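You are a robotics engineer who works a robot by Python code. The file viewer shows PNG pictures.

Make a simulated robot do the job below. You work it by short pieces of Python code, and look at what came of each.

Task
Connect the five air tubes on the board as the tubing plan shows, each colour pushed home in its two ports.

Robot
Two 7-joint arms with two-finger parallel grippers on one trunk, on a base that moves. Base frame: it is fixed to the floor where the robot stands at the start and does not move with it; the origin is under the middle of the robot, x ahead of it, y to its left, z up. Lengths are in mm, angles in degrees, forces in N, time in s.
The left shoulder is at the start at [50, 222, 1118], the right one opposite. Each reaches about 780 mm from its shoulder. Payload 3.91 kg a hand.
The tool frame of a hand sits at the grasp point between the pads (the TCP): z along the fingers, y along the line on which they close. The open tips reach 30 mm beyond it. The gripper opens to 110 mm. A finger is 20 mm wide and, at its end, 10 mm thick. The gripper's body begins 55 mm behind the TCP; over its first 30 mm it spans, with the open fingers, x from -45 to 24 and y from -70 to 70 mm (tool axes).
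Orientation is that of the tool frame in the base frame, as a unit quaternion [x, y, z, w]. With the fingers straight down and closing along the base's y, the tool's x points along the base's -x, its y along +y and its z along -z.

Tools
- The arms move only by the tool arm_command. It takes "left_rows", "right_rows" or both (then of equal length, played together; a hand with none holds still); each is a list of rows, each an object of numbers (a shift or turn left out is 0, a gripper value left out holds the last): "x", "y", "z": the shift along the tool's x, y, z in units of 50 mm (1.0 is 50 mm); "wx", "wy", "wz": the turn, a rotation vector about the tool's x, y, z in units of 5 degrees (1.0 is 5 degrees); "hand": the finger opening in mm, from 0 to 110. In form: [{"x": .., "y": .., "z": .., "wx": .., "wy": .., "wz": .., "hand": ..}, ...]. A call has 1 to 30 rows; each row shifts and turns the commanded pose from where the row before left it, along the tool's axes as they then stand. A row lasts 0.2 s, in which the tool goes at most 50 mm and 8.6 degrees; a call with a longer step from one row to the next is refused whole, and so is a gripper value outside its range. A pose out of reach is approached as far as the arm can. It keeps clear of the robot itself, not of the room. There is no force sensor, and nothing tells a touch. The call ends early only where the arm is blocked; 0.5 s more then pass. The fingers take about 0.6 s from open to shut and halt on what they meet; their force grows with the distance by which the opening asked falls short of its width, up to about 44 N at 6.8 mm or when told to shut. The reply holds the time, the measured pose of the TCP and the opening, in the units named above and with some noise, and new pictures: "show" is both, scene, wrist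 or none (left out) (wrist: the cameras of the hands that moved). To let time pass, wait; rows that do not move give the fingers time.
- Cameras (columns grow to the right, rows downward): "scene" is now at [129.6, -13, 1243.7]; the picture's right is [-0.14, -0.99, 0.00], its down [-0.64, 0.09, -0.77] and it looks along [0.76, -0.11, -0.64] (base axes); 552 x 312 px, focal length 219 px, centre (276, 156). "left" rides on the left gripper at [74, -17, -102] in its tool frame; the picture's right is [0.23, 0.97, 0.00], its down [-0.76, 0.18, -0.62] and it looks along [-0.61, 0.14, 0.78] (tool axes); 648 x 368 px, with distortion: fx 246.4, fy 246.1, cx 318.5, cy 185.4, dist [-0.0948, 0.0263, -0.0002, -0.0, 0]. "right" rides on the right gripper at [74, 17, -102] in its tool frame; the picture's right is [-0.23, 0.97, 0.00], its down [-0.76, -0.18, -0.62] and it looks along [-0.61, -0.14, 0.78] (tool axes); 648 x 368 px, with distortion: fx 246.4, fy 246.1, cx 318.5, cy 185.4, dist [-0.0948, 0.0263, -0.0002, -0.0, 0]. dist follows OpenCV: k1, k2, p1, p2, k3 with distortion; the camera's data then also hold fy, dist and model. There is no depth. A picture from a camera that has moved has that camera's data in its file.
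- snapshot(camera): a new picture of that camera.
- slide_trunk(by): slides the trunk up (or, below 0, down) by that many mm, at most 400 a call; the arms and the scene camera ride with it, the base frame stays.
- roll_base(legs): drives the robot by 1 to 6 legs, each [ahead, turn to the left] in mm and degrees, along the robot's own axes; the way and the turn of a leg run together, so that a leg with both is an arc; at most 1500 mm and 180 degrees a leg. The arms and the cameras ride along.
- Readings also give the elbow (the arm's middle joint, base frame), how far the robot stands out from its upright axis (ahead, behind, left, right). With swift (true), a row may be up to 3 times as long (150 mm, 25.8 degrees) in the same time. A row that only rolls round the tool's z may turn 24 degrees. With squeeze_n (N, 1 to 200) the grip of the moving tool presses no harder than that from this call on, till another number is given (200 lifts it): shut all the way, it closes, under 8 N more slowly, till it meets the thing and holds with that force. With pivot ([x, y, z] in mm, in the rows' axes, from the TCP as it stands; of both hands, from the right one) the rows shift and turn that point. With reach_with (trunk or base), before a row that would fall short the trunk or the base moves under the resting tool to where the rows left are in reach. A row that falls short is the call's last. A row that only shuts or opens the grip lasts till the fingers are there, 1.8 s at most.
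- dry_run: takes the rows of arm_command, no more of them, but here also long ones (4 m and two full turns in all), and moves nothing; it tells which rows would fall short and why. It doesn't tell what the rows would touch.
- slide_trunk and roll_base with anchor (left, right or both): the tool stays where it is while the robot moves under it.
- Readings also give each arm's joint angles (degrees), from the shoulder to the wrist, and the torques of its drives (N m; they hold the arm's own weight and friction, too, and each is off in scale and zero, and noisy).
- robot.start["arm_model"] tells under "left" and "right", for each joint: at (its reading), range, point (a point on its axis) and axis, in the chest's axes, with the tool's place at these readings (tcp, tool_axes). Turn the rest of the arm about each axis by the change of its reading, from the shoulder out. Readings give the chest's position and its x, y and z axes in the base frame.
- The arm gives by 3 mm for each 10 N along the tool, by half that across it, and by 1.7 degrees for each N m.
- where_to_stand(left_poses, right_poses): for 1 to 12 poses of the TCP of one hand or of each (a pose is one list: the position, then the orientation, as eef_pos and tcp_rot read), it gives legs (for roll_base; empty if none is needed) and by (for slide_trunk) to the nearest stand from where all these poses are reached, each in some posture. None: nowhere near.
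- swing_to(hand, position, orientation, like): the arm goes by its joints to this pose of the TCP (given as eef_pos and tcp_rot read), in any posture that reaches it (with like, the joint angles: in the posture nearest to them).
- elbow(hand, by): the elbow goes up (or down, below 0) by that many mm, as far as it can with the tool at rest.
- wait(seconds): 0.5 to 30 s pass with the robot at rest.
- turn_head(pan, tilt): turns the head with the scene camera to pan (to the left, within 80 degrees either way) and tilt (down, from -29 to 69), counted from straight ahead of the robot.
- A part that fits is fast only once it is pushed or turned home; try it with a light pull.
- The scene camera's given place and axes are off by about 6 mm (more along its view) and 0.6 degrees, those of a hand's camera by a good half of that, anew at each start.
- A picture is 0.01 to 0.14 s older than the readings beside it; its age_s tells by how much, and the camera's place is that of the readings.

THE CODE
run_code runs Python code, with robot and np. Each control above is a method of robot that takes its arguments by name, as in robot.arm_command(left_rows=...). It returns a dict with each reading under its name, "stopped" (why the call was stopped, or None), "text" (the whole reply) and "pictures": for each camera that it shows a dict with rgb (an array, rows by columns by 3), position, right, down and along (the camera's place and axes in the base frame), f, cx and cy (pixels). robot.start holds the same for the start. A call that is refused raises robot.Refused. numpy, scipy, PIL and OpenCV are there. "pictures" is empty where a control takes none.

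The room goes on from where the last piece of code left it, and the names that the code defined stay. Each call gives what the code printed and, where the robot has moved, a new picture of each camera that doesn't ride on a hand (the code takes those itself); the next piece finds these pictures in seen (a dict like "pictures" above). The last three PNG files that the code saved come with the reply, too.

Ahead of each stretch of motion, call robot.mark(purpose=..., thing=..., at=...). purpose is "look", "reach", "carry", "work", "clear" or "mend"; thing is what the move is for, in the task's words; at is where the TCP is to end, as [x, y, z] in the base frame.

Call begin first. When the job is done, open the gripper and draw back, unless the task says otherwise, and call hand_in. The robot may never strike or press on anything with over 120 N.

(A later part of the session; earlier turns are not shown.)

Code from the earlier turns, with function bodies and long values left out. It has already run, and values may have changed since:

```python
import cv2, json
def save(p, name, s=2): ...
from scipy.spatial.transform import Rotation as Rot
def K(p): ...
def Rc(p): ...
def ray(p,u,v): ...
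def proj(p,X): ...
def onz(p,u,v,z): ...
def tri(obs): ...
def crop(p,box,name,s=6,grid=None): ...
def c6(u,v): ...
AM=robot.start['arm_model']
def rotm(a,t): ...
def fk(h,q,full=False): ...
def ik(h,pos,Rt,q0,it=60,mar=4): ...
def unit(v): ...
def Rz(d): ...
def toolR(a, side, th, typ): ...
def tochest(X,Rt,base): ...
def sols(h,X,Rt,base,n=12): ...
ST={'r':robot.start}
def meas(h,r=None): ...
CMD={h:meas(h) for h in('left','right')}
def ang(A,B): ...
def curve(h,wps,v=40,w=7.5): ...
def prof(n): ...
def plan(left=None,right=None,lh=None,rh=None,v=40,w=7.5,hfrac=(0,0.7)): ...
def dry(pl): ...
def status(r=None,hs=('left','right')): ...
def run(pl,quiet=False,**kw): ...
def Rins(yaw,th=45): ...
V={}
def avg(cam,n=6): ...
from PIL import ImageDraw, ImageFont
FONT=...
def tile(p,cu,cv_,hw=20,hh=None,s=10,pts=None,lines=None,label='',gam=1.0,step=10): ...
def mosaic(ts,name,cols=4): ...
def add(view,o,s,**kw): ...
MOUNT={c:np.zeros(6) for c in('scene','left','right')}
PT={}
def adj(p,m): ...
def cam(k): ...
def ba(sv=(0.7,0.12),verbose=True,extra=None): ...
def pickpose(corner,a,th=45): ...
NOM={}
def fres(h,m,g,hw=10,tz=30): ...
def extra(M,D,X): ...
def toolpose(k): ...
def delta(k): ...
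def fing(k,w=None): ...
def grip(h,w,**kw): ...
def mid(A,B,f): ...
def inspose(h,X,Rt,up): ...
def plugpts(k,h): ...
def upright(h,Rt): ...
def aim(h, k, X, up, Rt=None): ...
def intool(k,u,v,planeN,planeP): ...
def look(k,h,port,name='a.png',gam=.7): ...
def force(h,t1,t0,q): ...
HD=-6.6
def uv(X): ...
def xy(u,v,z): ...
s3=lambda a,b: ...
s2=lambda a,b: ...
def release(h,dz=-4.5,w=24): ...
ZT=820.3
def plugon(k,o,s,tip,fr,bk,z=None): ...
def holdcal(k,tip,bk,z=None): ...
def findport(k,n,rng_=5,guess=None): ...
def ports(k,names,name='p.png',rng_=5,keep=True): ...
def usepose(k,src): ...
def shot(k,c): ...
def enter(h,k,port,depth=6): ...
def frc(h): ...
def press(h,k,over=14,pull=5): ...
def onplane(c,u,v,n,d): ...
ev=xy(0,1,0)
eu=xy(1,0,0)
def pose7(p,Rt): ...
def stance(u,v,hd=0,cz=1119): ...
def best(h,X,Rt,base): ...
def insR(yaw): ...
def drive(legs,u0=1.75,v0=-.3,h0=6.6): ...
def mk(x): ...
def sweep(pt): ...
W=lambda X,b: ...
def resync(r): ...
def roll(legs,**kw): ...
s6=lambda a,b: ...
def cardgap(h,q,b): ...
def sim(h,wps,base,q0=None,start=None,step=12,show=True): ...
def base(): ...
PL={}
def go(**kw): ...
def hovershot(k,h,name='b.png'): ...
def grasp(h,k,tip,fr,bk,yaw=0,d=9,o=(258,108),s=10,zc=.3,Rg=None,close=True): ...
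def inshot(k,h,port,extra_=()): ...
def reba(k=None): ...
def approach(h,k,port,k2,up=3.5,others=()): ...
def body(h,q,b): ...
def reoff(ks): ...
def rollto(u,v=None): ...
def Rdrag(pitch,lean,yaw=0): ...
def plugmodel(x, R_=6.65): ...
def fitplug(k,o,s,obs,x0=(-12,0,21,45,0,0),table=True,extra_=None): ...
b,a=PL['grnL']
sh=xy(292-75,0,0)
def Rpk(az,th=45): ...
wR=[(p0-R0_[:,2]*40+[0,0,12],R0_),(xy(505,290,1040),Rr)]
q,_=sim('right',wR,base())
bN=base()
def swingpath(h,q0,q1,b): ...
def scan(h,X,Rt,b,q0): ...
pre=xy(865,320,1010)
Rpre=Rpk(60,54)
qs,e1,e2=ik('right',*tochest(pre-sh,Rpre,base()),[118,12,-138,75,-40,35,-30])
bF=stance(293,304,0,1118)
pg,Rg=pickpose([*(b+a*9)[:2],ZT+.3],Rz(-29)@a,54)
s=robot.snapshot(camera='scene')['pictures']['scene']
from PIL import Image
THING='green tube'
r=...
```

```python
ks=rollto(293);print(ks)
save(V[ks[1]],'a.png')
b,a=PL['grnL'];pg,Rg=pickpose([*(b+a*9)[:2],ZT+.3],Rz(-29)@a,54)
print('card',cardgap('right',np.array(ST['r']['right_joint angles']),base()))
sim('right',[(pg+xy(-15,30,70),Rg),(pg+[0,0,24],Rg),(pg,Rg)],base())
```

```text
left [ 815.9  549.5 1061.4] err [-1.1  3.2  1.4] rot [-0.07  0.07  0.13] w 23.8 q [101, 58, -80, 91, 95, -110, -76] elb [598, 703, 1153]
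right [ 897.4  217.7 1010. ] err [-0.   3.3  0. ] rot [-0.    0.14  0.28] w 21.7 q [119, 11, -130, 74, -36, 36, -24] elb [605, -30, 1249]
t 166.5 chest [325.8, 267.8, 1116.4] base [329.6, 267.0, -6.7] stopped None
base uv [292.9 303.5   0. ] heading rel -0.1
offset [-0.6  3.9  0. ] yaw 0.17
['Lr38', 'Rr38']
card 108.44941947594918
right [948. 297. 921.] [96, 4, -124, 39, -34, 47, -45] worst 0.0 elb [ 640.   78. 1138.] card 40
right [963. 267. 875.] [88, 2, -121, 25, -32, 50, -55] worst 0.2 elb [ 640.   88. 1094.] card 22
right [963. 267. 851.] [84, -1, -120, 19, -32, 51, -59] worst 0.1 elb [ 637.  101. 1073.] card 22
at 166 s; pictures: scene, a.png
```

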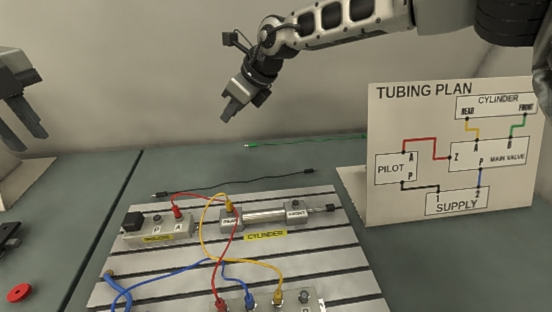

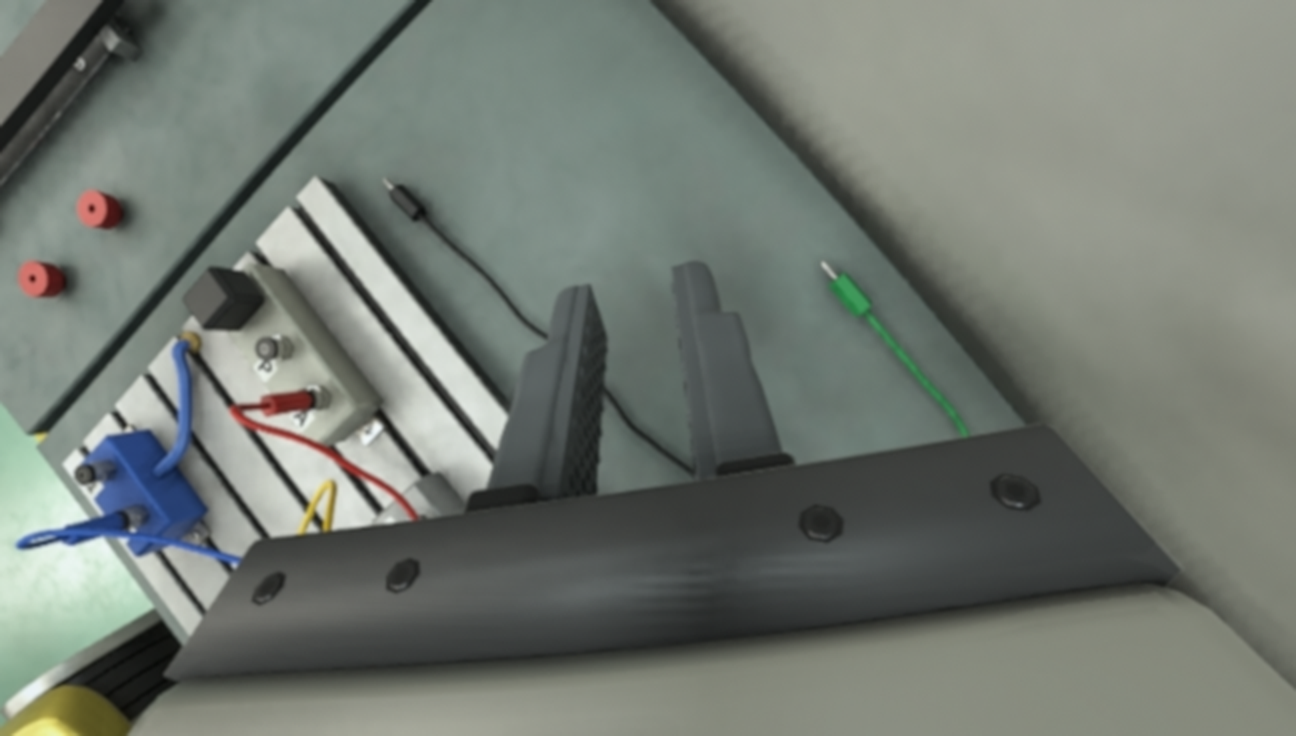

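```python
k='Rr38';c=cam(k)
for nm,px in(('tip',(824/2,264/2)),('back',(866/2,311/2))): print(nm,uv(onz(c,*px,ZT+5.6)).round(1))
for px in((700/2,45/2),(850/2,215/2),(1020/2,415/2)): print('wall',uv(onz(c,*px,ZT)).round())
pts=np.array([[x,y,z] for x in(-45,24) for y in(-70,70) for z in(-55,-85)]+[[x,y,30] for x in(-10,10) for y in(-28,28)]+[[74,17,-102]])
print(np.array([uv(pg+Rg@p) for p in pts]).round())
tile(V[k],425,145,30,25,12,label=k).save('b.png')
```

```text
tip [967.5 302.5 825.9]
back [968.1 265.  825.9]
wall [1003.  456.  820.]
wall [1000.  315.  820.]
wall [1000.  155.  820.]
[[ 868.  240.  869.]
 [ 860.  225.  893.]
 [ 991.  173.  869.]
 [ 983.  158.  893.]
 [ 895.  289.  909.]
 [ 886.  274.  934.]
 [1018.  222.  909.]
 [1009.  207.  934.]
 [ 942.  289.  821.]
 [ 992.  262.  821.]
 [ 950.  303.  832.]
 [ 999.  276.  832.]
 [ 977.  259.  977.]]
at 166 s; pictures: b.png
```

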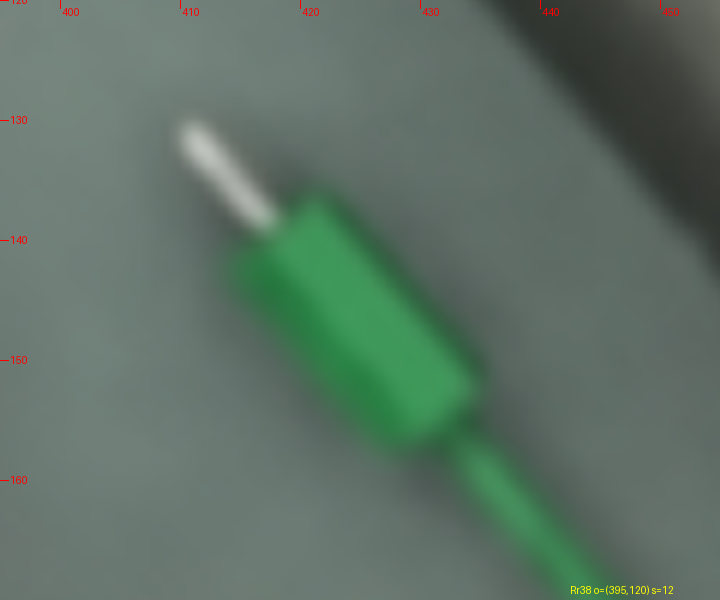

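```python
c=adj(NOM['right'],MOUNT['right'])
for px in((255/2,540/2),(1040/2,425/2),(165/2,680/2),(1180/2,580/2)):
    print([onz(c,*px,z).round(1) for z in(-55,-60,-65)])
shot('S58','scene') if False else None
print(list(V.keys()))
```

```text
[array([ 22.1, -56.3, -55. ]), array([ 28.4, -47.3, -60. ]), array([ 34.7, -38.3, -65. ])]
[array([ 22. ,  55.2, -55. ]), array([ 28.3,  50.3, -60. ]), array([ 34.6,  45.5, -65. ])]
[array([ -27.5, -126.7,  -55. ]), array([ -15. , -108.9,  -60. ]), array([ -2.6, -91.1, -65. ])]
[array([-28.7,  94.6, -55. ]), array([-16.1,  84.9, -60. ]), array([ -3.5,  75.1, -65. ])]
['S0', 'L0', 'R0', 'S1', 'L1', 'R1', 'R2', 'S2', 'R3', 'R4', 'R5', 'L5', 'S5', 'R6', 'L6', 'R7', 'R8', 'L8', 'S8', 'R9', 'R10', 'R11', 'L12', 'S12', 'L13', 'L14', 'L15', 'S15', 'R15', 'L16', 'L17', 'L18a', 'L18b', 'L19', 'S19', 'S20', 'L20', 'R20', 'S21', 'L21', 'R21', 'R22', 'S22', 'R22d', 'R22g', 'R23', 'R24', 'R25', 'R26a', 'R26b', 'S27', 'L27', 'L28', 'L28d', 'L28g', 'S29', 'L30', 'R30', 'L31', 'S31', 'L32', 'L33', 'L34a', 'L34b', 'S35', 'L35', 'R35', 'Lr36', 'Rr36', 'R37', 'S37', 'R38', 'R39', 'S39', 'S40', 'L40', 'R40', 'L41', 'L41d', 'L41g', 'S42', 'R42', 'L43d', 'L43g', 'L44o', 'L44d', 'S44', 'L44g', 'L45', 'S45', 'L46', 'S46', 'L47', 'L48a', 'L48b', 'S49', 'R49', 'R50', 'R50d', 'R50g', 'S51', 'Lr37', 'Rr37', 'S52', 'R53', 'R54', 'R55', 'R56a', 'R56b', 'S57', 'Lr38', 'Rr38']
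at 166 s; pictures: none, as the robot has not moved
```

```python
shot('S58','scene')
def ortho(k,U,vr=(100,700),zr=(840,1050),st=2):
    vs=np.arange(*vr,st);zs=np.arange(zr[1],zr[0],-st);VV,ZZ=np.meshgrid(vs,zs)
    X=U*np.array(eu)[None]+VV.reshape(-1,1)*np.array(ev)[None];X[:,2]=ZZ.ravel()
    c=cam(k);P=proj(c,X).astype(np.float32);cc=(X-c['position'])@Rc(c)
    bad=(cc[:,2]<10)|(np.hypot(cc[:,0],cc[:,1])/np.maximum(cc[:,2],1)>1.8);P[bad]=-10
    g=V[k]['rgb'].astype(np.float32).mean(2)
    return cv2.remap(g,P[:,0].reshape(VV.shape),P[:,1].reshape(VV.shape),cv2.INTER_LINEAR,borderValue=0)[:,::-1]
print(xy(1,0,0),eu,xy(0,0,0))
ims=[]
for k in('S58','Rr38','Lr38','R38','L41','S57'):
    o=ortho(k,1006,(0,800),(820,1100),2);hp=o-cv2.GaussianBlur(o,(0,0),14);ims.append(Image.fromarray(np.clip(128+cv2.GaussianBlur(hp,(0,0),2)*25,0,255).astype(np.uint8)).convert('RGB').resize((800,280)))
mosaic(ims,'a.png',2)
save(V['Lr38'],'b.png')
```

```text
[ 0.99337277 -0.11493715  0.        ] [ 0.99337277 -0.11493715  0.        ] [0. 0. 0.]
at 166 s; pictures: a.png, b.png
```

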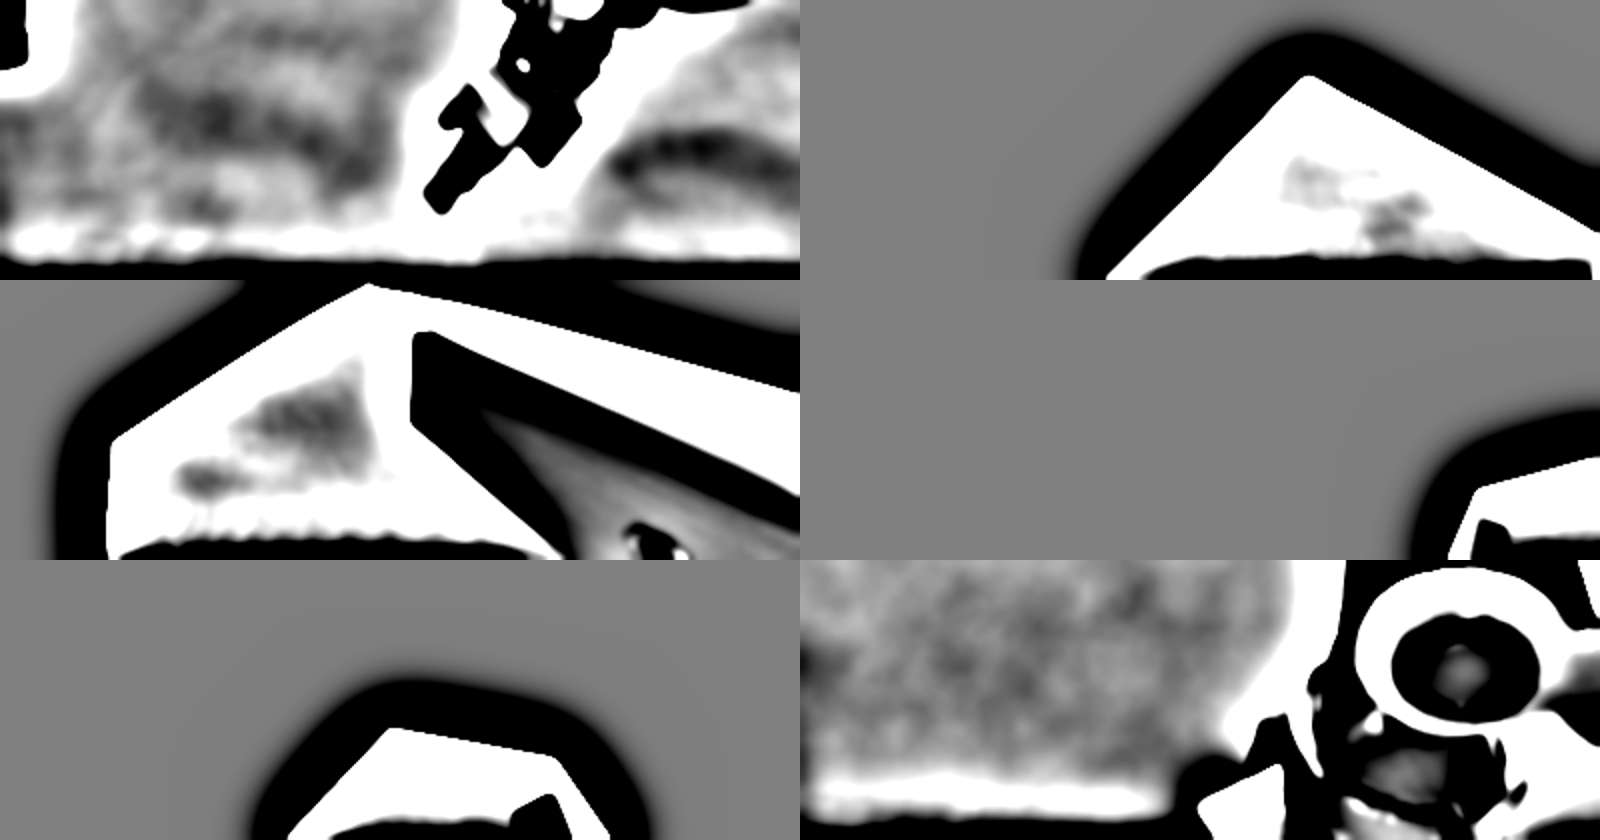

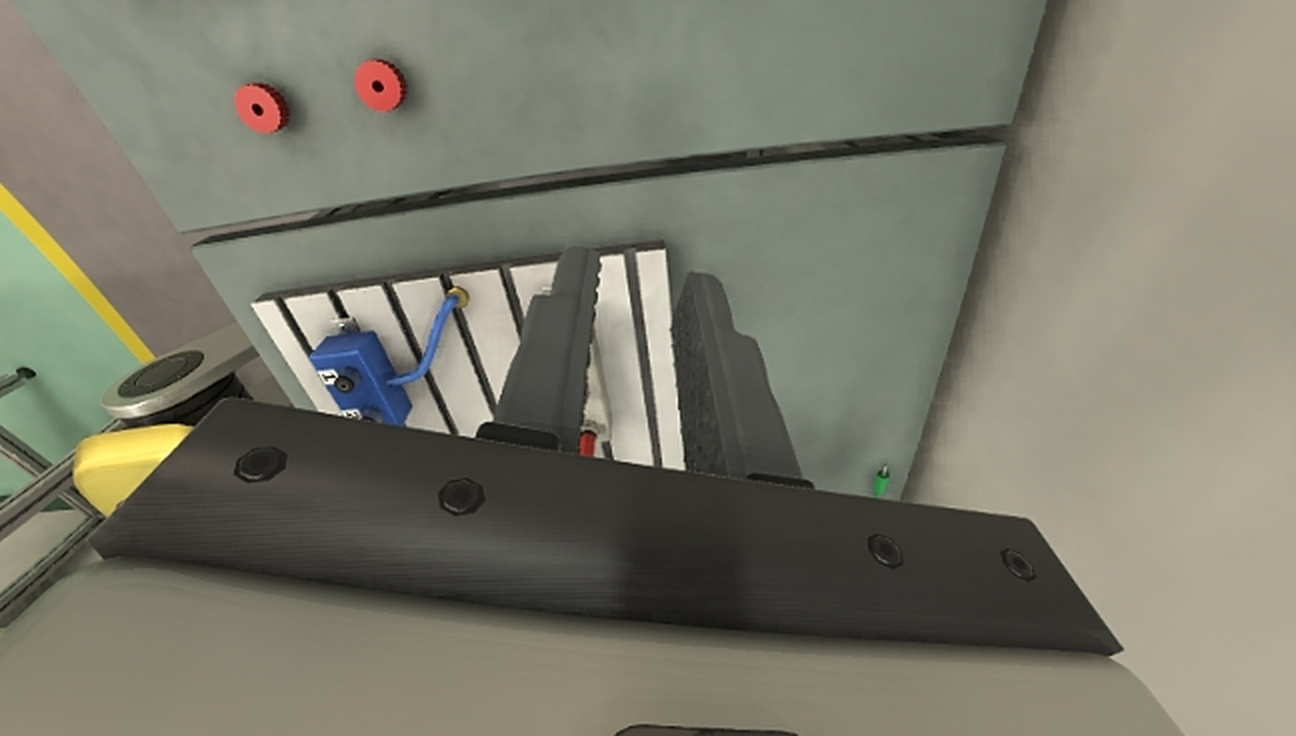

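```python
ims=[]
for k in('S0','S1','S2','S5','S35','S57'):
    im=Image.fromarray((255*(V[k]['rgb']/255.)**.7).astype(np.uint8)).resize((828,468),Image.LANCZOS);d=ImageDraw.Draw(im);d.text((5,5),k+str(uv(cam(k)['position']).round()),fill='red',font=FONT);ims.append(im)
mosaic(ims,'a.png',2)
```

```text
at 166 s; pictures: a.png
```

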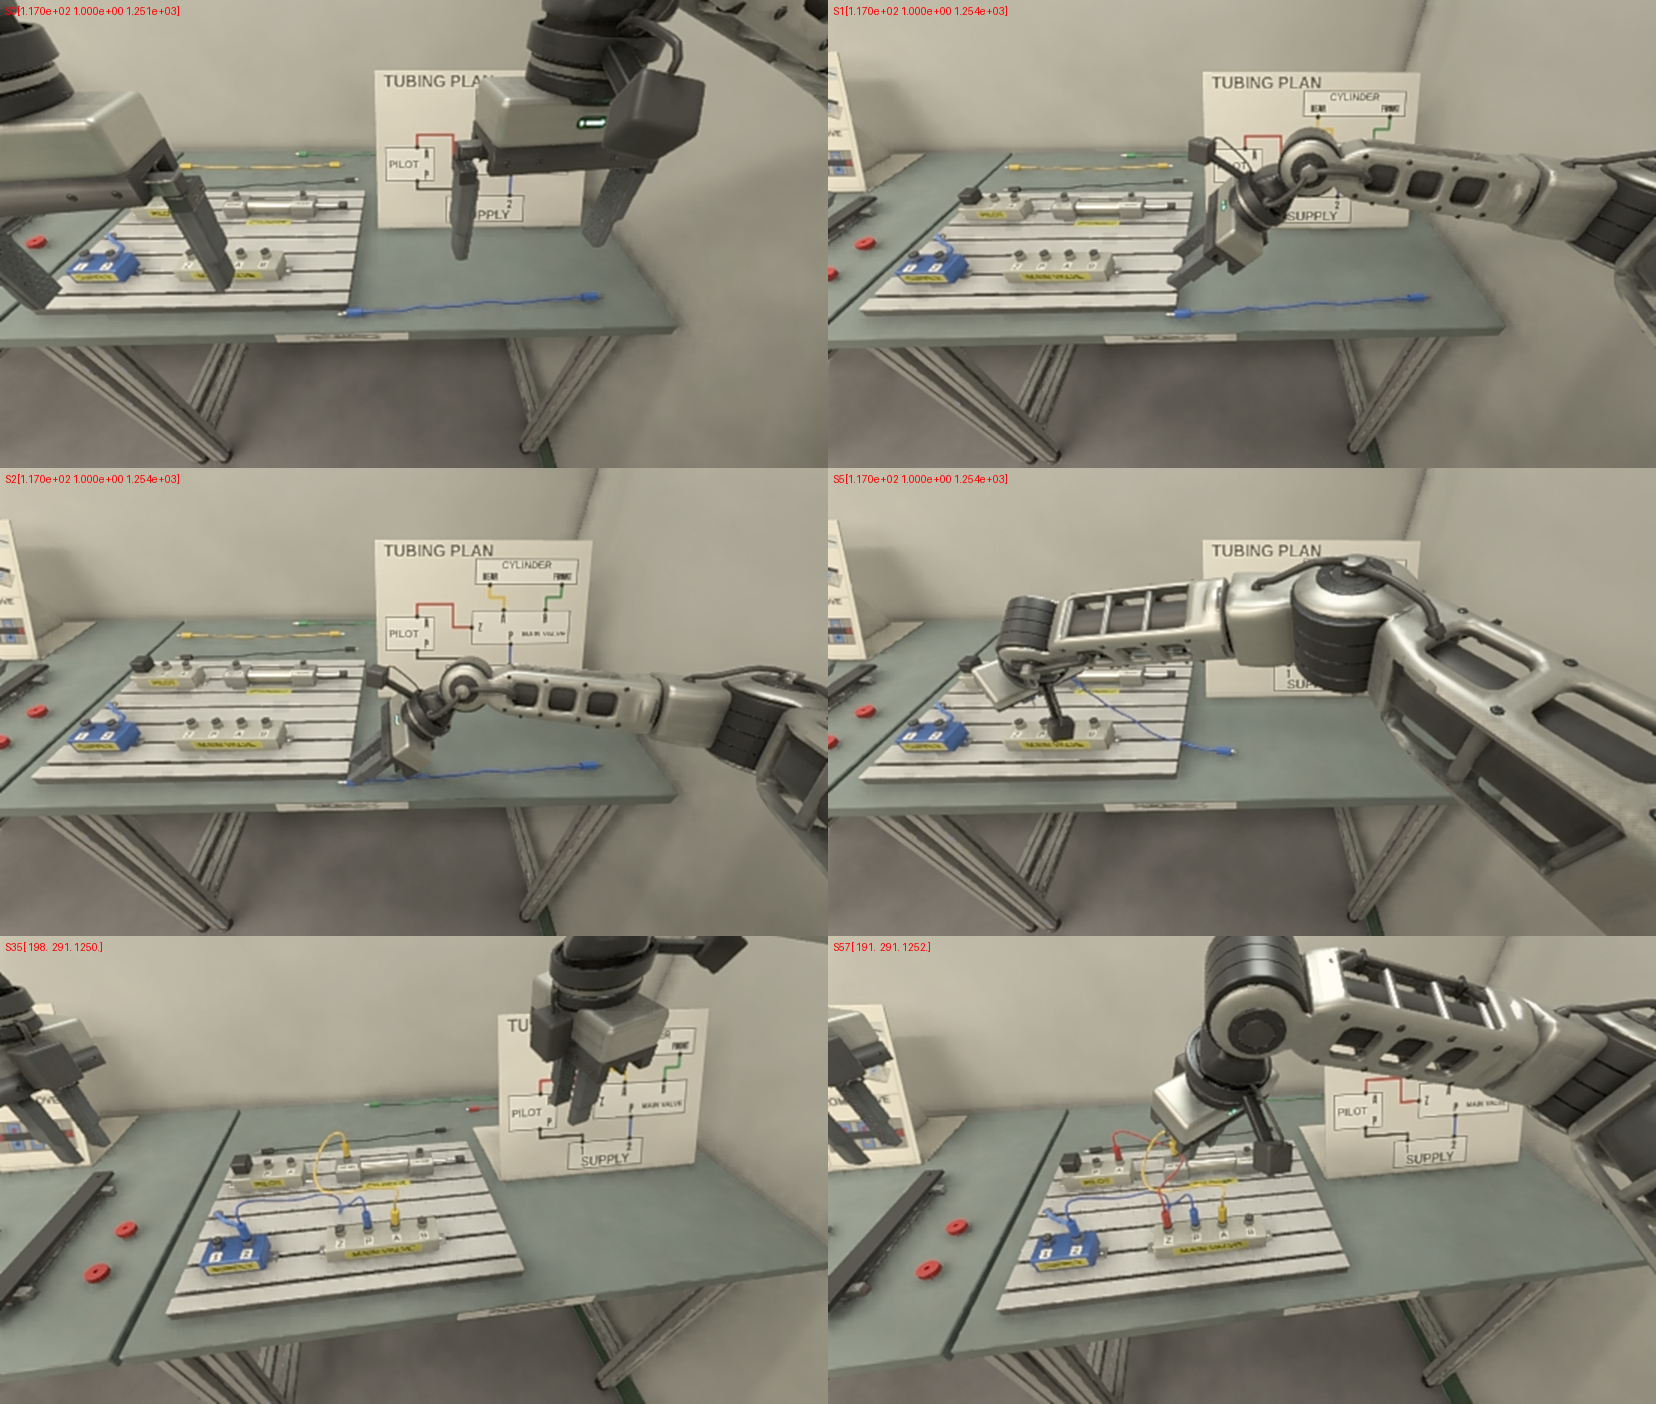

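```python
b0=xy(968,265.5,826);a0=unit(xy(967.5,302.5,0)-xy(968.1,265,0))
hp=np.array([[x,y,z] for x in(-45,24) for y in(-58,58) for z in(-55,-85)]+[[74+dx,17+dy,-102+dz] for dx in(-15,15) for dy in(-18,18) for dz in(-15,15)])
def gp(yaw,th,off,b=b0,a=a0,d=9):
    pg,Rg=pickpose([*(b+a*d)[:2],ZT+.3],Rz(yaw)@a,th);return pg-Rg[:,1]*off,Rg
for yaw,th,off in((-29,54,0),(-29,54,15),(-25,54,20),(-29,50,15),(-29,45,15),(-20,50,22)):
    pg,Rg=gp(yaw,th,off);print(yaw,th,off,'max u',max(uv(pg+Rg@p)[0] for p in hp).round(),'y.eu',(Rg[:,1]@eu).round(2))
    sim('right',[(pg+xy(-15,30,70),Rg),(pg+[0,0,24],Rg),(pg,Rg)],base())
```

```text
-29 54 0 max u 1008.0 y.eu 0.88
right [948. 296. 921.] [96, 4, -123, 38, -34, 47, -46] worst 0.0 elb [ 640.   79. 1136.] card 39
right [963. 266. 875.] [87, 1, -121, 23, -32, 52, -57] worst 0.2 elb [ 640.   91. 1091.] card 22
right [963. 266. 851.] [83, -2, -120, 16, -32, 53, -60] worst 0.1 elb [ 636.  107. 1069.] card 23
-29 54 15 max u 995.0 y.eu 0.88
right [935. 303. 921.] [98, 5, -125, 45, -35, 43, -43] worst 0.2 elb [ 639.   69. 1148.] card 43
right [950. 273. 875.] [90, 5, -122, 36, -34, 46, -52] worst 0.1 elb [ 640.   70. 1108.] card 17
right [950. 273. 851.] [87, 4, -122, 32, -33, 45, -54] worst 0.0 elb [ 640.   77. 1090.] card 17
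-25 54 20 max u 993.0 y.eu 0.91
right [931. 304. 921.] [97, 6, -123, 44, -34, 46, -48] worst 0.0 elb [ 639.   68. 1144.] card 40
right [946. 274. 875.] [90, 5, -121, 34, -33, 49, -57] worst 0.1 elb [ 640.   71. 1104.] card 16
right [946. 274. 851.] [86, 4, -120, 30, -33, 48, -59] worst 0.0 elb [ 639.   79. 1086.] card 16
-29 50 15 max u 992.0 y.eu 0.88
right [934. 301. 920.] [98, 9, -122, 50, -35, 39, -45] worst 0.2 elb [ 638.   52. 1145.] card 30
right [949. 271. 874.] [90, 9, -120, 40, -34, 41, -54] worst 0.1 elb [ 639.   53. 1105.] card 4
right [949. 271. 850.] [86, 7, -119, 37, -33, 41, -56] worst 0.0 elb [ 639.   59. 1087.] card 4
-29 45 15 max u 989.0 y.eu 0.88
right [933. 299. 919.] [96, 13, -119, 54, -35, 34, -47] worst 0.2 elb [ 636.   33. 1137.] card 16
right [948. 269. 873.] [88, 13, -115, 44, -33, 37, -57] worst 0.1 elb [ 636.   34. 1097.] card -9
right [948. 269. 849.] [84, 11, -114, 41, -33, 37, -60] worst 0.0 elb [ 636.   41. 1079.] card -11
-20 50 22 max u 993.0 y.eu 0.95
right [928. 301. 920.] [95, 8, -118, 44, -33, 48, -57] worst 0.0 elb [ 639.   55. 1131.] card 24
right [943. 271. 874.] [87, 7, -115, 32, -32, 51, -66] worst 0.1 elb [ 639.   63. 1092.] card 3
right [943. 271. 850.] [83, 5, -115, 27, -31, 52, -69] worst 0.0 elb [ 638.   74. 1074.] card 3
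at 166 s; pictures: none, as the robot has not moved
```

```python
for yaw,th,off in((-29,54,14),(-29,58,15)):
  pg,Rg=gp(yaw,th,off);print(yaw,th,off,'max u',max(uv(pg+Rg@p)[0] for p in hp).round())
  for X in(pg+xy(-15,30,70),pg+[0,0,24],pg):
    o=scan('right',X,Rg,base(),np.array([90,5,-122,36,-34,46,-52.]))
    print([(int(q[2]),int(g)) for g,q in o[::3] if q[2]<-90], o[0][1].round())
print(AM['right']['range'])
```

```text
-29 54 14 max u 996.0
[(-142, 55), (-131, 47), (-116, 37), (-103, 31)] [ 104.    0. -143.   45.   -9.   41.  -54.]
[(-142, 27), (-130, 21), (-113, 14), (-100, 10)] [  95.    1. -142.   35.   -8.   44.  -60.]
[(-143, 27), (-133, 23), (-116, 16), (-103, 13)] [  91.   -0. -143.   31.   -6.   44.  -63.]
-29 58 15 max u 998.0
[(-143, 66), (-133, 60), (-117, 49), (-104, 44), (-90, 40)] [ 103.   -2. -143.   40.  -13.   46.  -49.]
[(-143, 39), (-132, 35), (-114, 29), (-101, 26)] [  94.   -2. -143.   29.  -12.   49.  -56.]
[(-143, 40), (-132, 37), (-114, 31), (-100, 28)] [  89.   -3. -143.   25.  -11.   49.  -58.]
[[-66.0, 170.0], [-23.0, 147.0], [-147.0, 147.0], [2.0, 144.0], [-164.0, 164.0], [-115.0, 115.0], [-172.0, 172.0]]
at 166 s; pictures: none, as the robot has not moved
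```

```python
TH=57
pg,Rg=gp(-29,TH,15)
q1,_=sim('right',[(pg+xy(-15,30,70),Rg),(pg+[0,0,24],Rg),(pg,Rg)],base())
tipT=np.array([-10,0,30.])+29*np.array([np.sin(np.radians(TH)),0,np.cos(np.radians(TH))])+5.6*np.array([np.cos(np.radians(TH)),0,-np.sin(np.radians(TH))])
RI=lambda y,th=TH:Rins(y+HD,th)
qa,_=sim('right',[(pg+xy(-15,30,70),Rg),(xy(840,530,950),Rg)],base(),q0=q1,start=(pg,Rg))
for ub in(293,240,200):
  for y in(20,35,50):
    print('base',ub,'yaw',y);B_=stance(ub,304,0,1117);s_=xy(ub-293,0,0)
    sim('right',[(xy(800,450,1010)+s_*.6,mid(Rg,RI(-30),.6)),(xy(740,300,1020),RI(y-20)),(PT['FRONT']+[0,0,26]-RI(y)@tipT,RI(y)),(PT['FRONT']+[0,0,-25]-RI(y)@tipT,RI(y))],B_,q0=qa,start=(xy(840,530,950)+s_,Rg))
```

```text
right [936. 305. 921.] [98, 3, -126, 42, -35, 47, -42] worst 0.2 elb [ 639.   82. 1148.] card 52
right [951. 275. 875.] [90, 2, -124, 31, -34, 49, -51] worst 0.1 elb [ 641.   85. 1107.] card 28
right [951. 275. 851.] [87, 1, -124, 27, -33, 49, -53] worst 0.0 elb [ 639.   93. 1088.] card 28
right [936. 305. 921.] [98, 3, -126, 42, -35, 47, -42] worst 0.1 elb [ 639.   82. 1148.] card 31
right [840. 530. 950.] [89, -19, -90, 39, -89, 55, -4] worst 5.8 elb [ 618.  197. 1111.] card 66
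base 293 yaw 20
right [ 800.  450. 1010.] [106, -19, -104, 51, -93, 90, -37] worst 43.6 elb [ 608.  197. 1190.] card 163
right [ 740.  300. 1020.] [111, 14, -107, 121, -133, 89, -67] worst 4.2 elb [ 619.   30. 1218.] card 143
right [662. 196. 943.] [89, 47, -109, 140, -160, 70, -90] worst 41.7 elb [ 558. -124. 1108.] card 78
right [662. 196. 892.] [-4, 24, -18, 140, -160, 70, -168] worst 39.9 elb [345. -33. 842.] card 46
base 293 yaw 35
right [ 800.  450. 1010.] [106, -19, -104, 51, -93, 90, -37] worst 43.6 elb [ 608.  197. 1190.] card 163
right [ 740.  300. 1020.] [111, 23, -108, 126, -139, 75, -77] worst 2.6 elb [ 609.  -15. 1212.] card 138
right [665. 191. 943.] [98, 63, -119, 140, -160, 39, -104] worst 25.5 elb [ 496. -174. 1129.] card 49
right [665. 191. 892.] [17, 55, -45, 140, -160, 52, -142] worst 24.6 elb [ 410. -155.  949.] card 46
base 293 yaw 50
right [ 800.  450. 1010.] [106, -19, -104, 51, -93, 90, -37] worst 43.6 elb [ 608.  197. 1190.] card 163
right [ 740.  300. 1020.] [110, 32, -108, 128, -142, 58, -91] worst 1.0 elb [ 593.  -58. 1200.] card 133
right [670. 186. 943.] [110, 67, -131, 140, -154, 23, -119] worst 1.7 elb [ 468. -187. 1148.] card 48
right [670. 186. 892.] [78, 69, -108, 136, -160, 25, -126] worst 0.7 elb [ 462. -190. 1086.] card 38
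base 240 yaw 20
right [ 768.  450. 1010.] [91, -19, -70, 45, -132, 102, -44] worst 64.7 elb [ 565.  197. 1127.] card 200
right [ 740.  300. 1020.] [108, 15, -106, 111, -135, 83, -75] worst 18.5 elb [ 570.   22. 1200.] card 179
right [662. 196. 943.] [68, 53, -84, 139, -160, 71, -106] worst 1.8 elb [ 472. -144. 1047.] card 95
right [662. 196. 892.] [24, 45, -43, 134, -160, 72, -135] worst 24.4 elb [ 392. -120.  922.] card 58
base 240 yaw 35
right [ 768.  450. 1010.] [91, -19, -70, 45, -132, 102, -44] worst 64.7 elb [ 565.  197. 1127.] card 200
right [ 740.  300. 1020.] [113, 22, -113, 116, -138, 64, -81] worst 9.7 elb [ 554.  -11. 1221.] card 168
right [665. 191. 943.] [99, 59, -117, 136, -160, 42, -103] worst 0.1 elb [ 457. -165. 1133.] card 70
right [665. 191. 892.] [48, 59, -73, 132, -160, 46, -127] worst 0.1 elb [ 419. -165. 1010.] card 52
base 240 yaw 50
right [ 768.  450. 1010.] [91, -19, -70, 45, -132, 102, -44] worst 64.7 elb [ 565.  197. 1127.] card 200
right [ 740.  300. 1020.] [107, 31, -108, 117, -139, 51, -99] worst 5.3 elb [ 545.  -55. 1190.] card 153
right [670. 186. 943.] [109, 62, -127, 129, -145, 18, -124] worst 0.0 elb [ 441. -172. 1155.] card 49
right [670. 186. 892.] [92, 62, -120, 126, -159, 18, -120] worst 0.1 elb [ 448. -171. 1113.] card 38
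base 200 yaw 20
right [ 744.  450. 1010.] [84, -19, -60, 43, -145, 105, -49] worst 78.8 elb [ 525.  195. 1100.] card 221
right [ 740.  300. 1020.] [106, 15, -106, 103, -136, 77, -81] worst 41.0 elb [ 533.   24. 1192.] card 185
right [662. 196. 943.] [94, 49, -111, 131, -160, 59, -91] worst 0.1 elb [ 459. -131. 1126.] card 95
right [662. 196. 892.] [42, 47, -60, 127, -160, 64, -127] worst 5.6 elb [ 402. -124.  963.] card 71
base 200 yaw 35
right [ 744.  450. 1010.] [84, -19, -60, 43, -145, 105, -49] worst 78.8 elb [ 525.  195. 1100.] card 221
right [ 740.  300. 1020.] [105, 23, -105, 107, -139, 63, -92] worst 31.2 elb [ 524.  -16. 1184.] card 168
right [665. 191. 943.] [100, 56, -117, 128, -156, 36, -105] worst 0.0 elb [ 432. -154. 1140.] card 70
right [665. 191. 892.] [71, 57, -95, 124, -160, 38, -117] worst 0.1 elb [ 418. -157. 1059.] card 52
base 200 yaw 50
right [ 744.  450. 1010.] [84, -19, -60, 43, -145, 105, -49] worst 78.8 elb [ 525.  195. 1100.] card 221
right [ 740.  300. 1020.] [97, 31, -97, 108, -136, 51, -113] worst 20.7 elb [ 514.  -54. 1147.] card 153
right [670. 186. 943.] [99, 60, -115, 121, -125, 18, -146] worst 0.0 elb [ 416. -166. 1134.] card 49
right [670. 186. 892.] [86, 59, -110, 117, -138, 16, -141] worst 0.0 elb [ 420. -163. 1098.] card 38
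at 166 s; pictures: none, as the robot has not moved
```

```python
for ub in(293,240,215):
  B_=stance(ub,304,0,1117)
  for (u_,v_,az) in((910,170,-72),(880,180,-60),(850,175,-45)):
    for yw in(0,15):
      a_=Rz(az+yw)@eu;p_,R_=pickpose(xy(u_,v_,ZT+.3)+9*(Rz(az)@eu),a_,45)
      q,e1,e2=ik('left',*tochest(p_,R_,B_),np.array([90,10,-110,50,30,50,50.]),it=80)
      q2,f1,f2=ik('right',*tochest(p_,R_,B_),np.array([90,0,-115,60,64,-91,-57.]),it=80)
      print(ub,(u_,v_,az),yw,'L',q.round().astype(int).tolist(),round(e1,1),'card',round(cardgap('left',q,B_)),' R',q2.round().astype(int).tolist(),round(f1,1),round(cardgap('right',q2,B_)))
```

```text
293 (910, 170, -72) 0 L [81, -16, -131, 17, -12, 44, -66] 0.1 card 101  R [80, -14, -116, 20, 66, -88, -68] 0.1 101
293 (910, 170, -72) 15 L [92, -12, -139, 42, -17, 20, -40] 0.1 card 101  R [87, 0, -117, 51, 62, -84, -63] 0.1 73
293 (880, 180, -60) 0 L [96, -7, -137, 56, -20, 14, -41] 0.0 card 96  R [87, 1, -117, 57, 63, -89, -57] 0.0 79
293 (880, 180, -60) 15 L [101, -12, -143, 63, -91, 8, 50] 0.1 card 96  R [91, 8, -119, 72, 57, -82, -59] 0.0 66
293 (850, 175, -45) 0 L [101, -8, -137, 72, -120, 14, 75] 0.0 card 85  R [92, 11, -120, 81, 57, -85, -54] 0.0 69
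293 (850, 175, -45) 15 L [97, -8, -128, 72, -127, 33, 86] 0.0 card 85  R [95, 17, -122, 91, 49, -76, -60] 0.0 63
240 (910, 170, -72) 0 L [62, -19, -143, 6, -1, 72, -68] 57.5 card 113  R [81, -13, -129, 20, 80, -79, -73] 98.2 79
240 (910, 170, -72) 15 L [76, -19, -92, 9, -65, 37, -45] 15.1 card 100  R [78, -15, -116, 10, 64, -73, -84] 19.4 98
240 (880, 180, -60) 0 L [76, -19, -90, 6, -59, 44, -54] 5.0 card 100  R [81, -11, -116, 25, 63, -81, -74] 0.0 96
240 (880, 180, -60) 15 L [76, -19, -115, 6, -41, 38, -38] 36.0 card 128  R [87, 1, -118, 52, 59, -76, -71] 0.1 96
240 (850, 175, -45) 0 L [97, -14, -143, 53, -55, 10, 12] 0.1 card 85  R [89, 6, -119, 64, 58, -79, -64] 0.1 85
240 (850, 175, -45) 15 L [98, -17, -143, 55, -100, 19, 70] 0.1 card 85  R [92, 13, -121, 76, 52, -70, -69] 0.0 83
215 (910, 170, -72) 0 L [76, -14, -116, 16, -21, 58, -73] 197.4 card 92  R [65, -19, -114, 6, 69, -68, -108] 106.4 119
215 (910, 170, -72) 15 L [76, -19, -95, 8, -60, 35, -46] 31.8 card 100  R [71, -19, -117, 6, 69, -64, -101] 45.3 117
215 (880, 180, -60) 0 L [72, -19, -111, 6, -32, 51, -64] 15.5 card 94  R [74, -19, -114, 6, 63, -71, -92] 9.6 105
215 (880, 180, -60) 15 L [76, -19, -103, 6, -53, 36, -39] 21.0 card 116  R [84, -3, -117, 38, 60, -72, -79] 0.1 96
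215 (850, 175, -45) 0 L [77, -19, -121, 6, -35, 37, -37] 44.1 card 121  R [88, 3, -118, 54, 59, -76, -70] 0.1 85
215 (850, 175, -45) 15 L [93, -18, -142, 43, -82, 20, 49] 0.0 card 85  R [91, 10, -120, 68, 53, -67, -74] 0.0 85
at 166 s; pictures: none, as the robot has not moved
```

```python
robot.mark(purpose='reach',thing=THING,at=pg.tolist())
go(right=[(pg+xy(-12,20,62),Rg)],rh=60,v=26)
q=np.array(ST['r']['right_joint angles']);print('card',cardgap('right',q,base()))
sim('right',[(pg+[0,0,24],Rg),(pg,Rg)],base())
shot('R59','right');save(V['R59'],'a.png')
```

```text
7 rows: every row is in reach
right [965.9 185.5 913.3] err [-0.6  0.8  0.1] rot [0.05 0.05 0.29] w 59.9 q [97, 4, -125, 42, -36, 47, -43] elb [647, -1, 1142]
t 168.8 chest [326.2, 267.8, 1116.5] base [330.1, 266.9, -6.7] stopped None
card 40.95821258923857
right [951. 275. 875.] [90, 3, -123, 32, -35, 49, -50] worst 0.1 elb [ 641.   83. 1107.] card 27
right [951. 275. 851.] [87, 1, -123, 28, -35, 49, -53] worst 0.0 elb [ 640.   92. 1088.] card 28
at 169 s; pictures: scene, a.png
```

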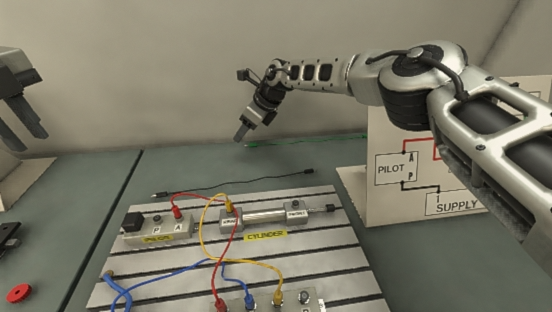

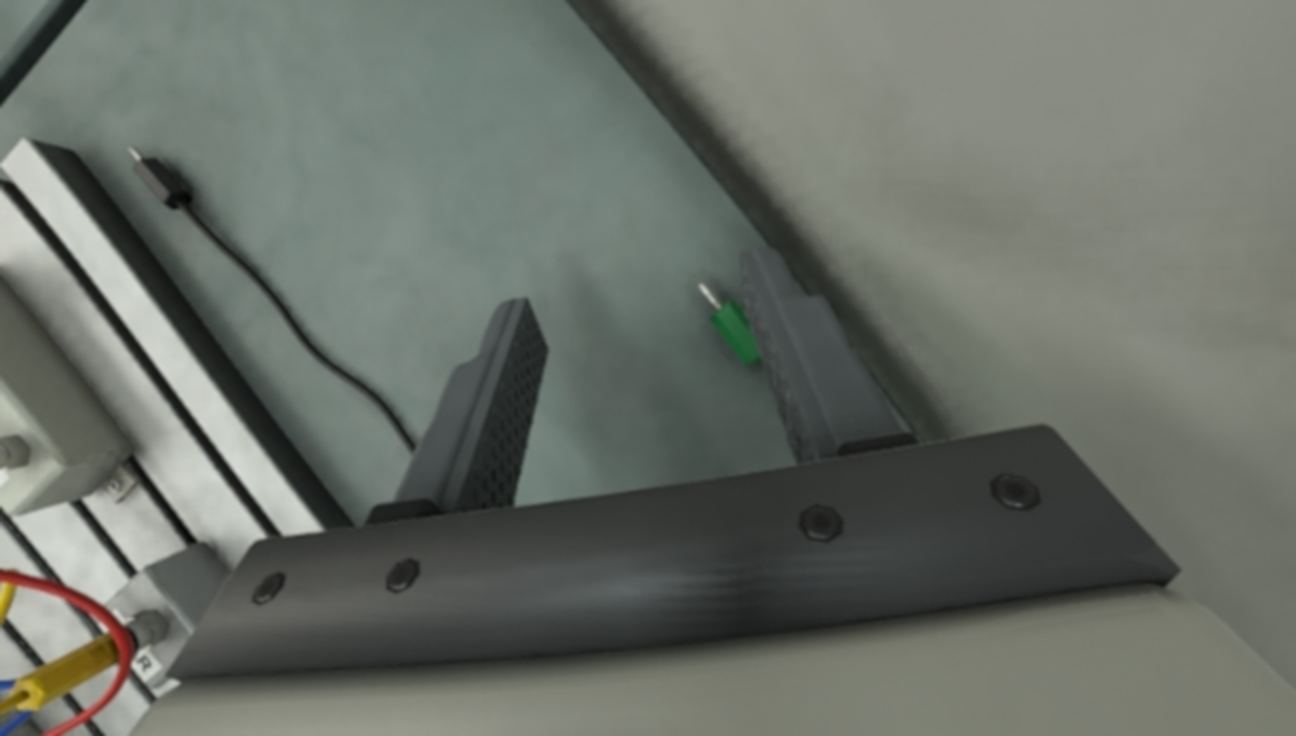

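```python
c=cam('R59');t_=onz(c,702/2,285/2,ZT+5.6);f_=onz(c,722/2,312/2,ZT+5.6);print(uv(t_).round(1),uv(f_).round(1), 'table edge',uv(onz(c,690/2,150/2,ZT)).round())
for px in((132/2,150/2),(183/2,200/2)): print('black',uv(onz(c,*px,ZT+5.6)).round(1))
go(right=[(pg+[0,0,24],Rg)],v=18)
q=np.array(ST['r']['right_joint angles']);print('card',cardgap('right',q,base()))
shot('R60','right');tile(V['R60'],345,158,60,50,10,lines=fing('R60'),gam=.8,label='R60').save('b.png')
```

```text
[967.1 304.4 825.9] [966.6 290.6 825.9] table edge [999. 352. 820.]
black [792.8 539.3 825.9]
black [798.7 500.9 825.9]
4 rows: every row is in reach
right [975.3 164.6 876.1] err [-0.8  1.2  0.9] rot [-0.04  0.04  0.12] w 59.9 q [90, 3, -123, 33, -36, 49, -50] elb [645, 8, 1109]
t 170.2 chest [326.2, 267.7, 1116.5] base [330.1, 266.9, -6.7] stopped None
card 24.819711918026186
at 170 s; pictures: scene, b.png
```

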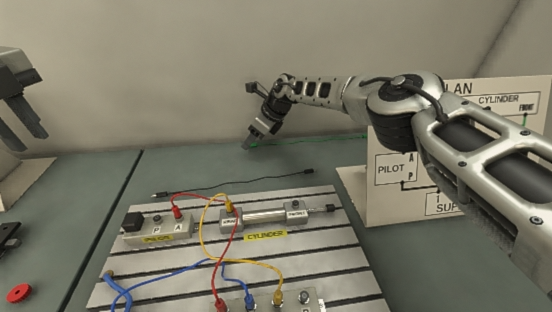

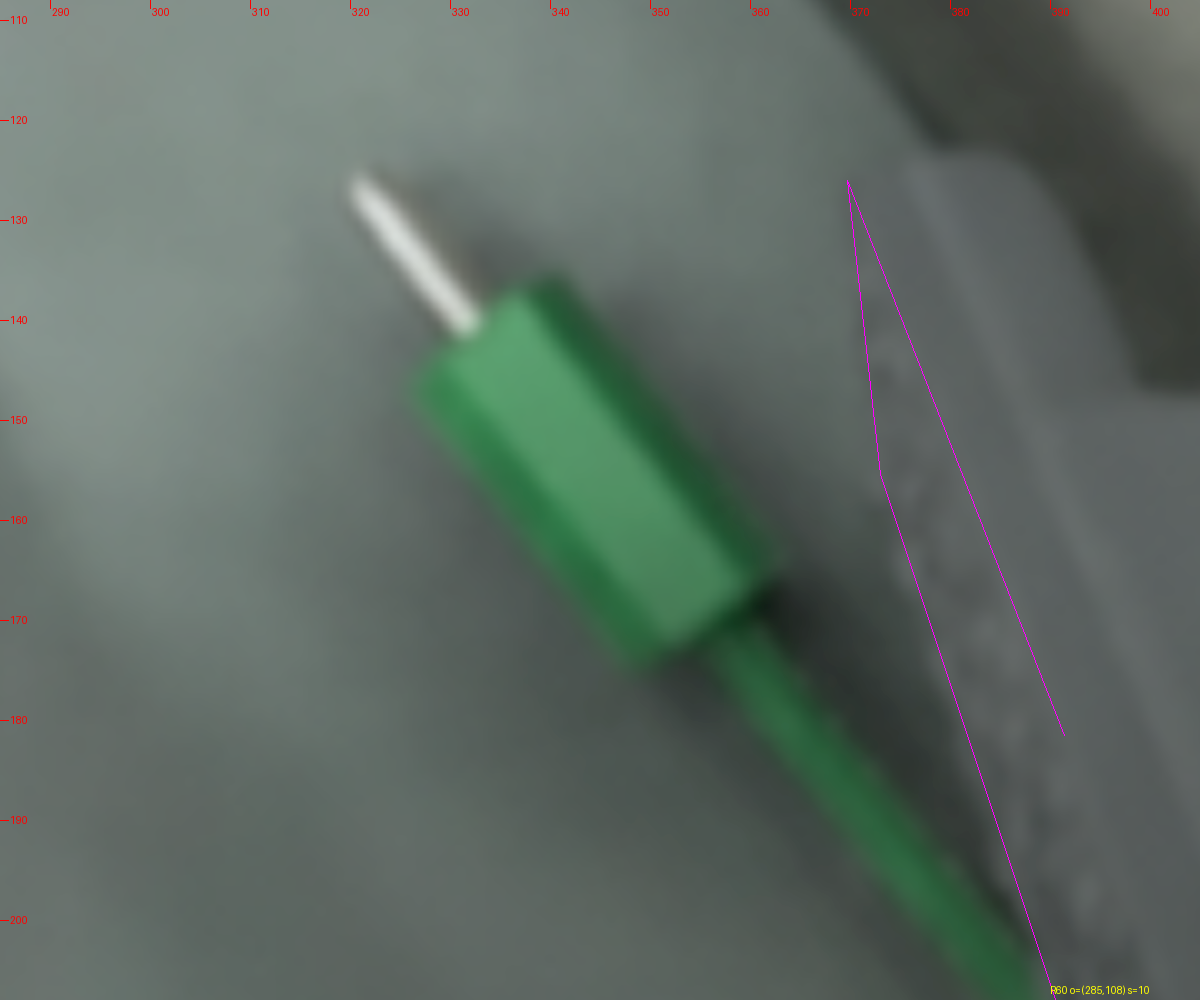

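```python
k='R60';h='right'
t,f,b,a=plugon(k,(285,108),10,(358,182),(478,335),(718,620))
pg,Rg=gp(-29,TH,15,b,a,8.5);dl=delta(k)[0];print('delta',dl.round(1),uv(pg).round(1));pg=pg-dl*.7
go(right=[(pg+[0,0,8],Rg),(pg,Rg)],v=14)
print('card',cardgap('right',np.array(ST['r']['right_joint angles']),base()))
shot(k+'d',h);grip(h,0);shot(k+'g',h)
mosaic([tile(V[k+'d'],340,150,35,45,10,lines=fing(k+'d'),gam=.8,label=k+'d'),tile(V[k+'g'],318,150,35,45,10,lines=fing(k+'g'),gam=.8,label=k+'g')],'b.png')
```

```text
tip [997.  191.3 825.9] back [993.  153.  825.9] sleeve 25.3 stem 13.2 dir 84.0
delta [-0.3  0.8  0.1] [951.8 274.7 851.2]
4 rows: every row is in reach
right [975.8 164.6 851.1] err [-1.4  1.6 -0.1] rot [ 0.17 -0.06 -0.06] w 59.9 q [87, 2, -122, 28, -36, 49, -52] elb [647, 14, 1087]
t 171.2 chest [326.2, 267.8, 1116.5] base [330.1, 266.9, -6.7] stopped None
card 27.28747809410551
right [975.8 164.7 851.4] err [-1.4  1.7  0.2] rot [ 0.05 -0.09 -0.14] w 11.5 q [87, 2, -122, 28, -36, 49, -52] elb [646, 18, 1091]
t 172.0 chest [326.2, 267.7, 1116.5] base [330.1, 266.9, -6.7] stopped None
at 172 s; pictures: scene, b.png
```

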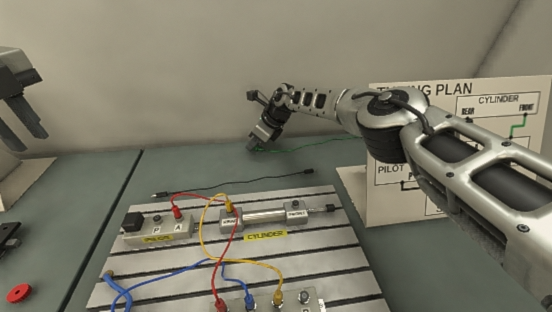

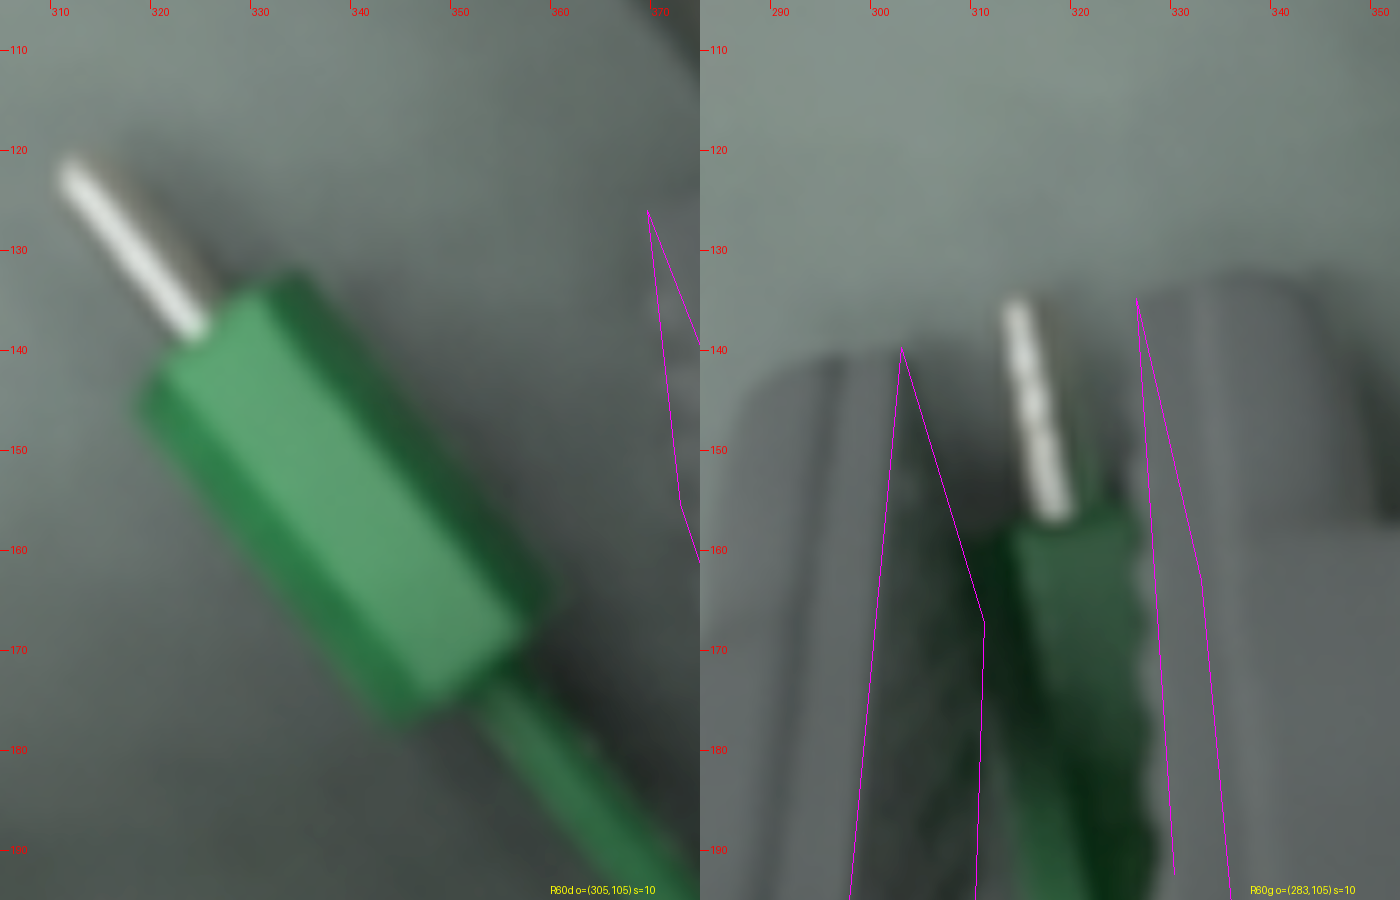

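```python
k='R60g';p,Rt=toolpose(k);c=cam(k)
T_=onz(c,283+(1018-700)/10,105+30.0,ZT+6.3);F_=onz(c,283+(1058-700)/10,105+53.0,ZT+6.3);cor=p+Rt@[-10,0,30];ax=Rt@[np.sin(np.radians(TH)),0,np.cos(np.radians(TH))]
print('tip ahead of corner',(T_-cor)@ax,'front',(F_-cor)@ax,'corner z',cor[2]-ZT, Rt.T@(T_-p))
for kk in('R22g','R50g','L28g','L44g'):
    print(kk,V[kk]['w'])
mosaic([tile(V[x],318,160,25,50,9,lines=fing(x),gam=.6,label=x) for x in('R60g','R50g','R22g')],'a.png',3)
```

```text
tip ahead of corner 18.388346635012223 front 4.8031897768485425 corner z 0.41137645136348056 [ 8.61949621 -0.31510452 35.09093729]
R22g 11.9
R50g 11.7
L28g 11.6
L44g 11.9
at 172 s; pictures: a.png
```

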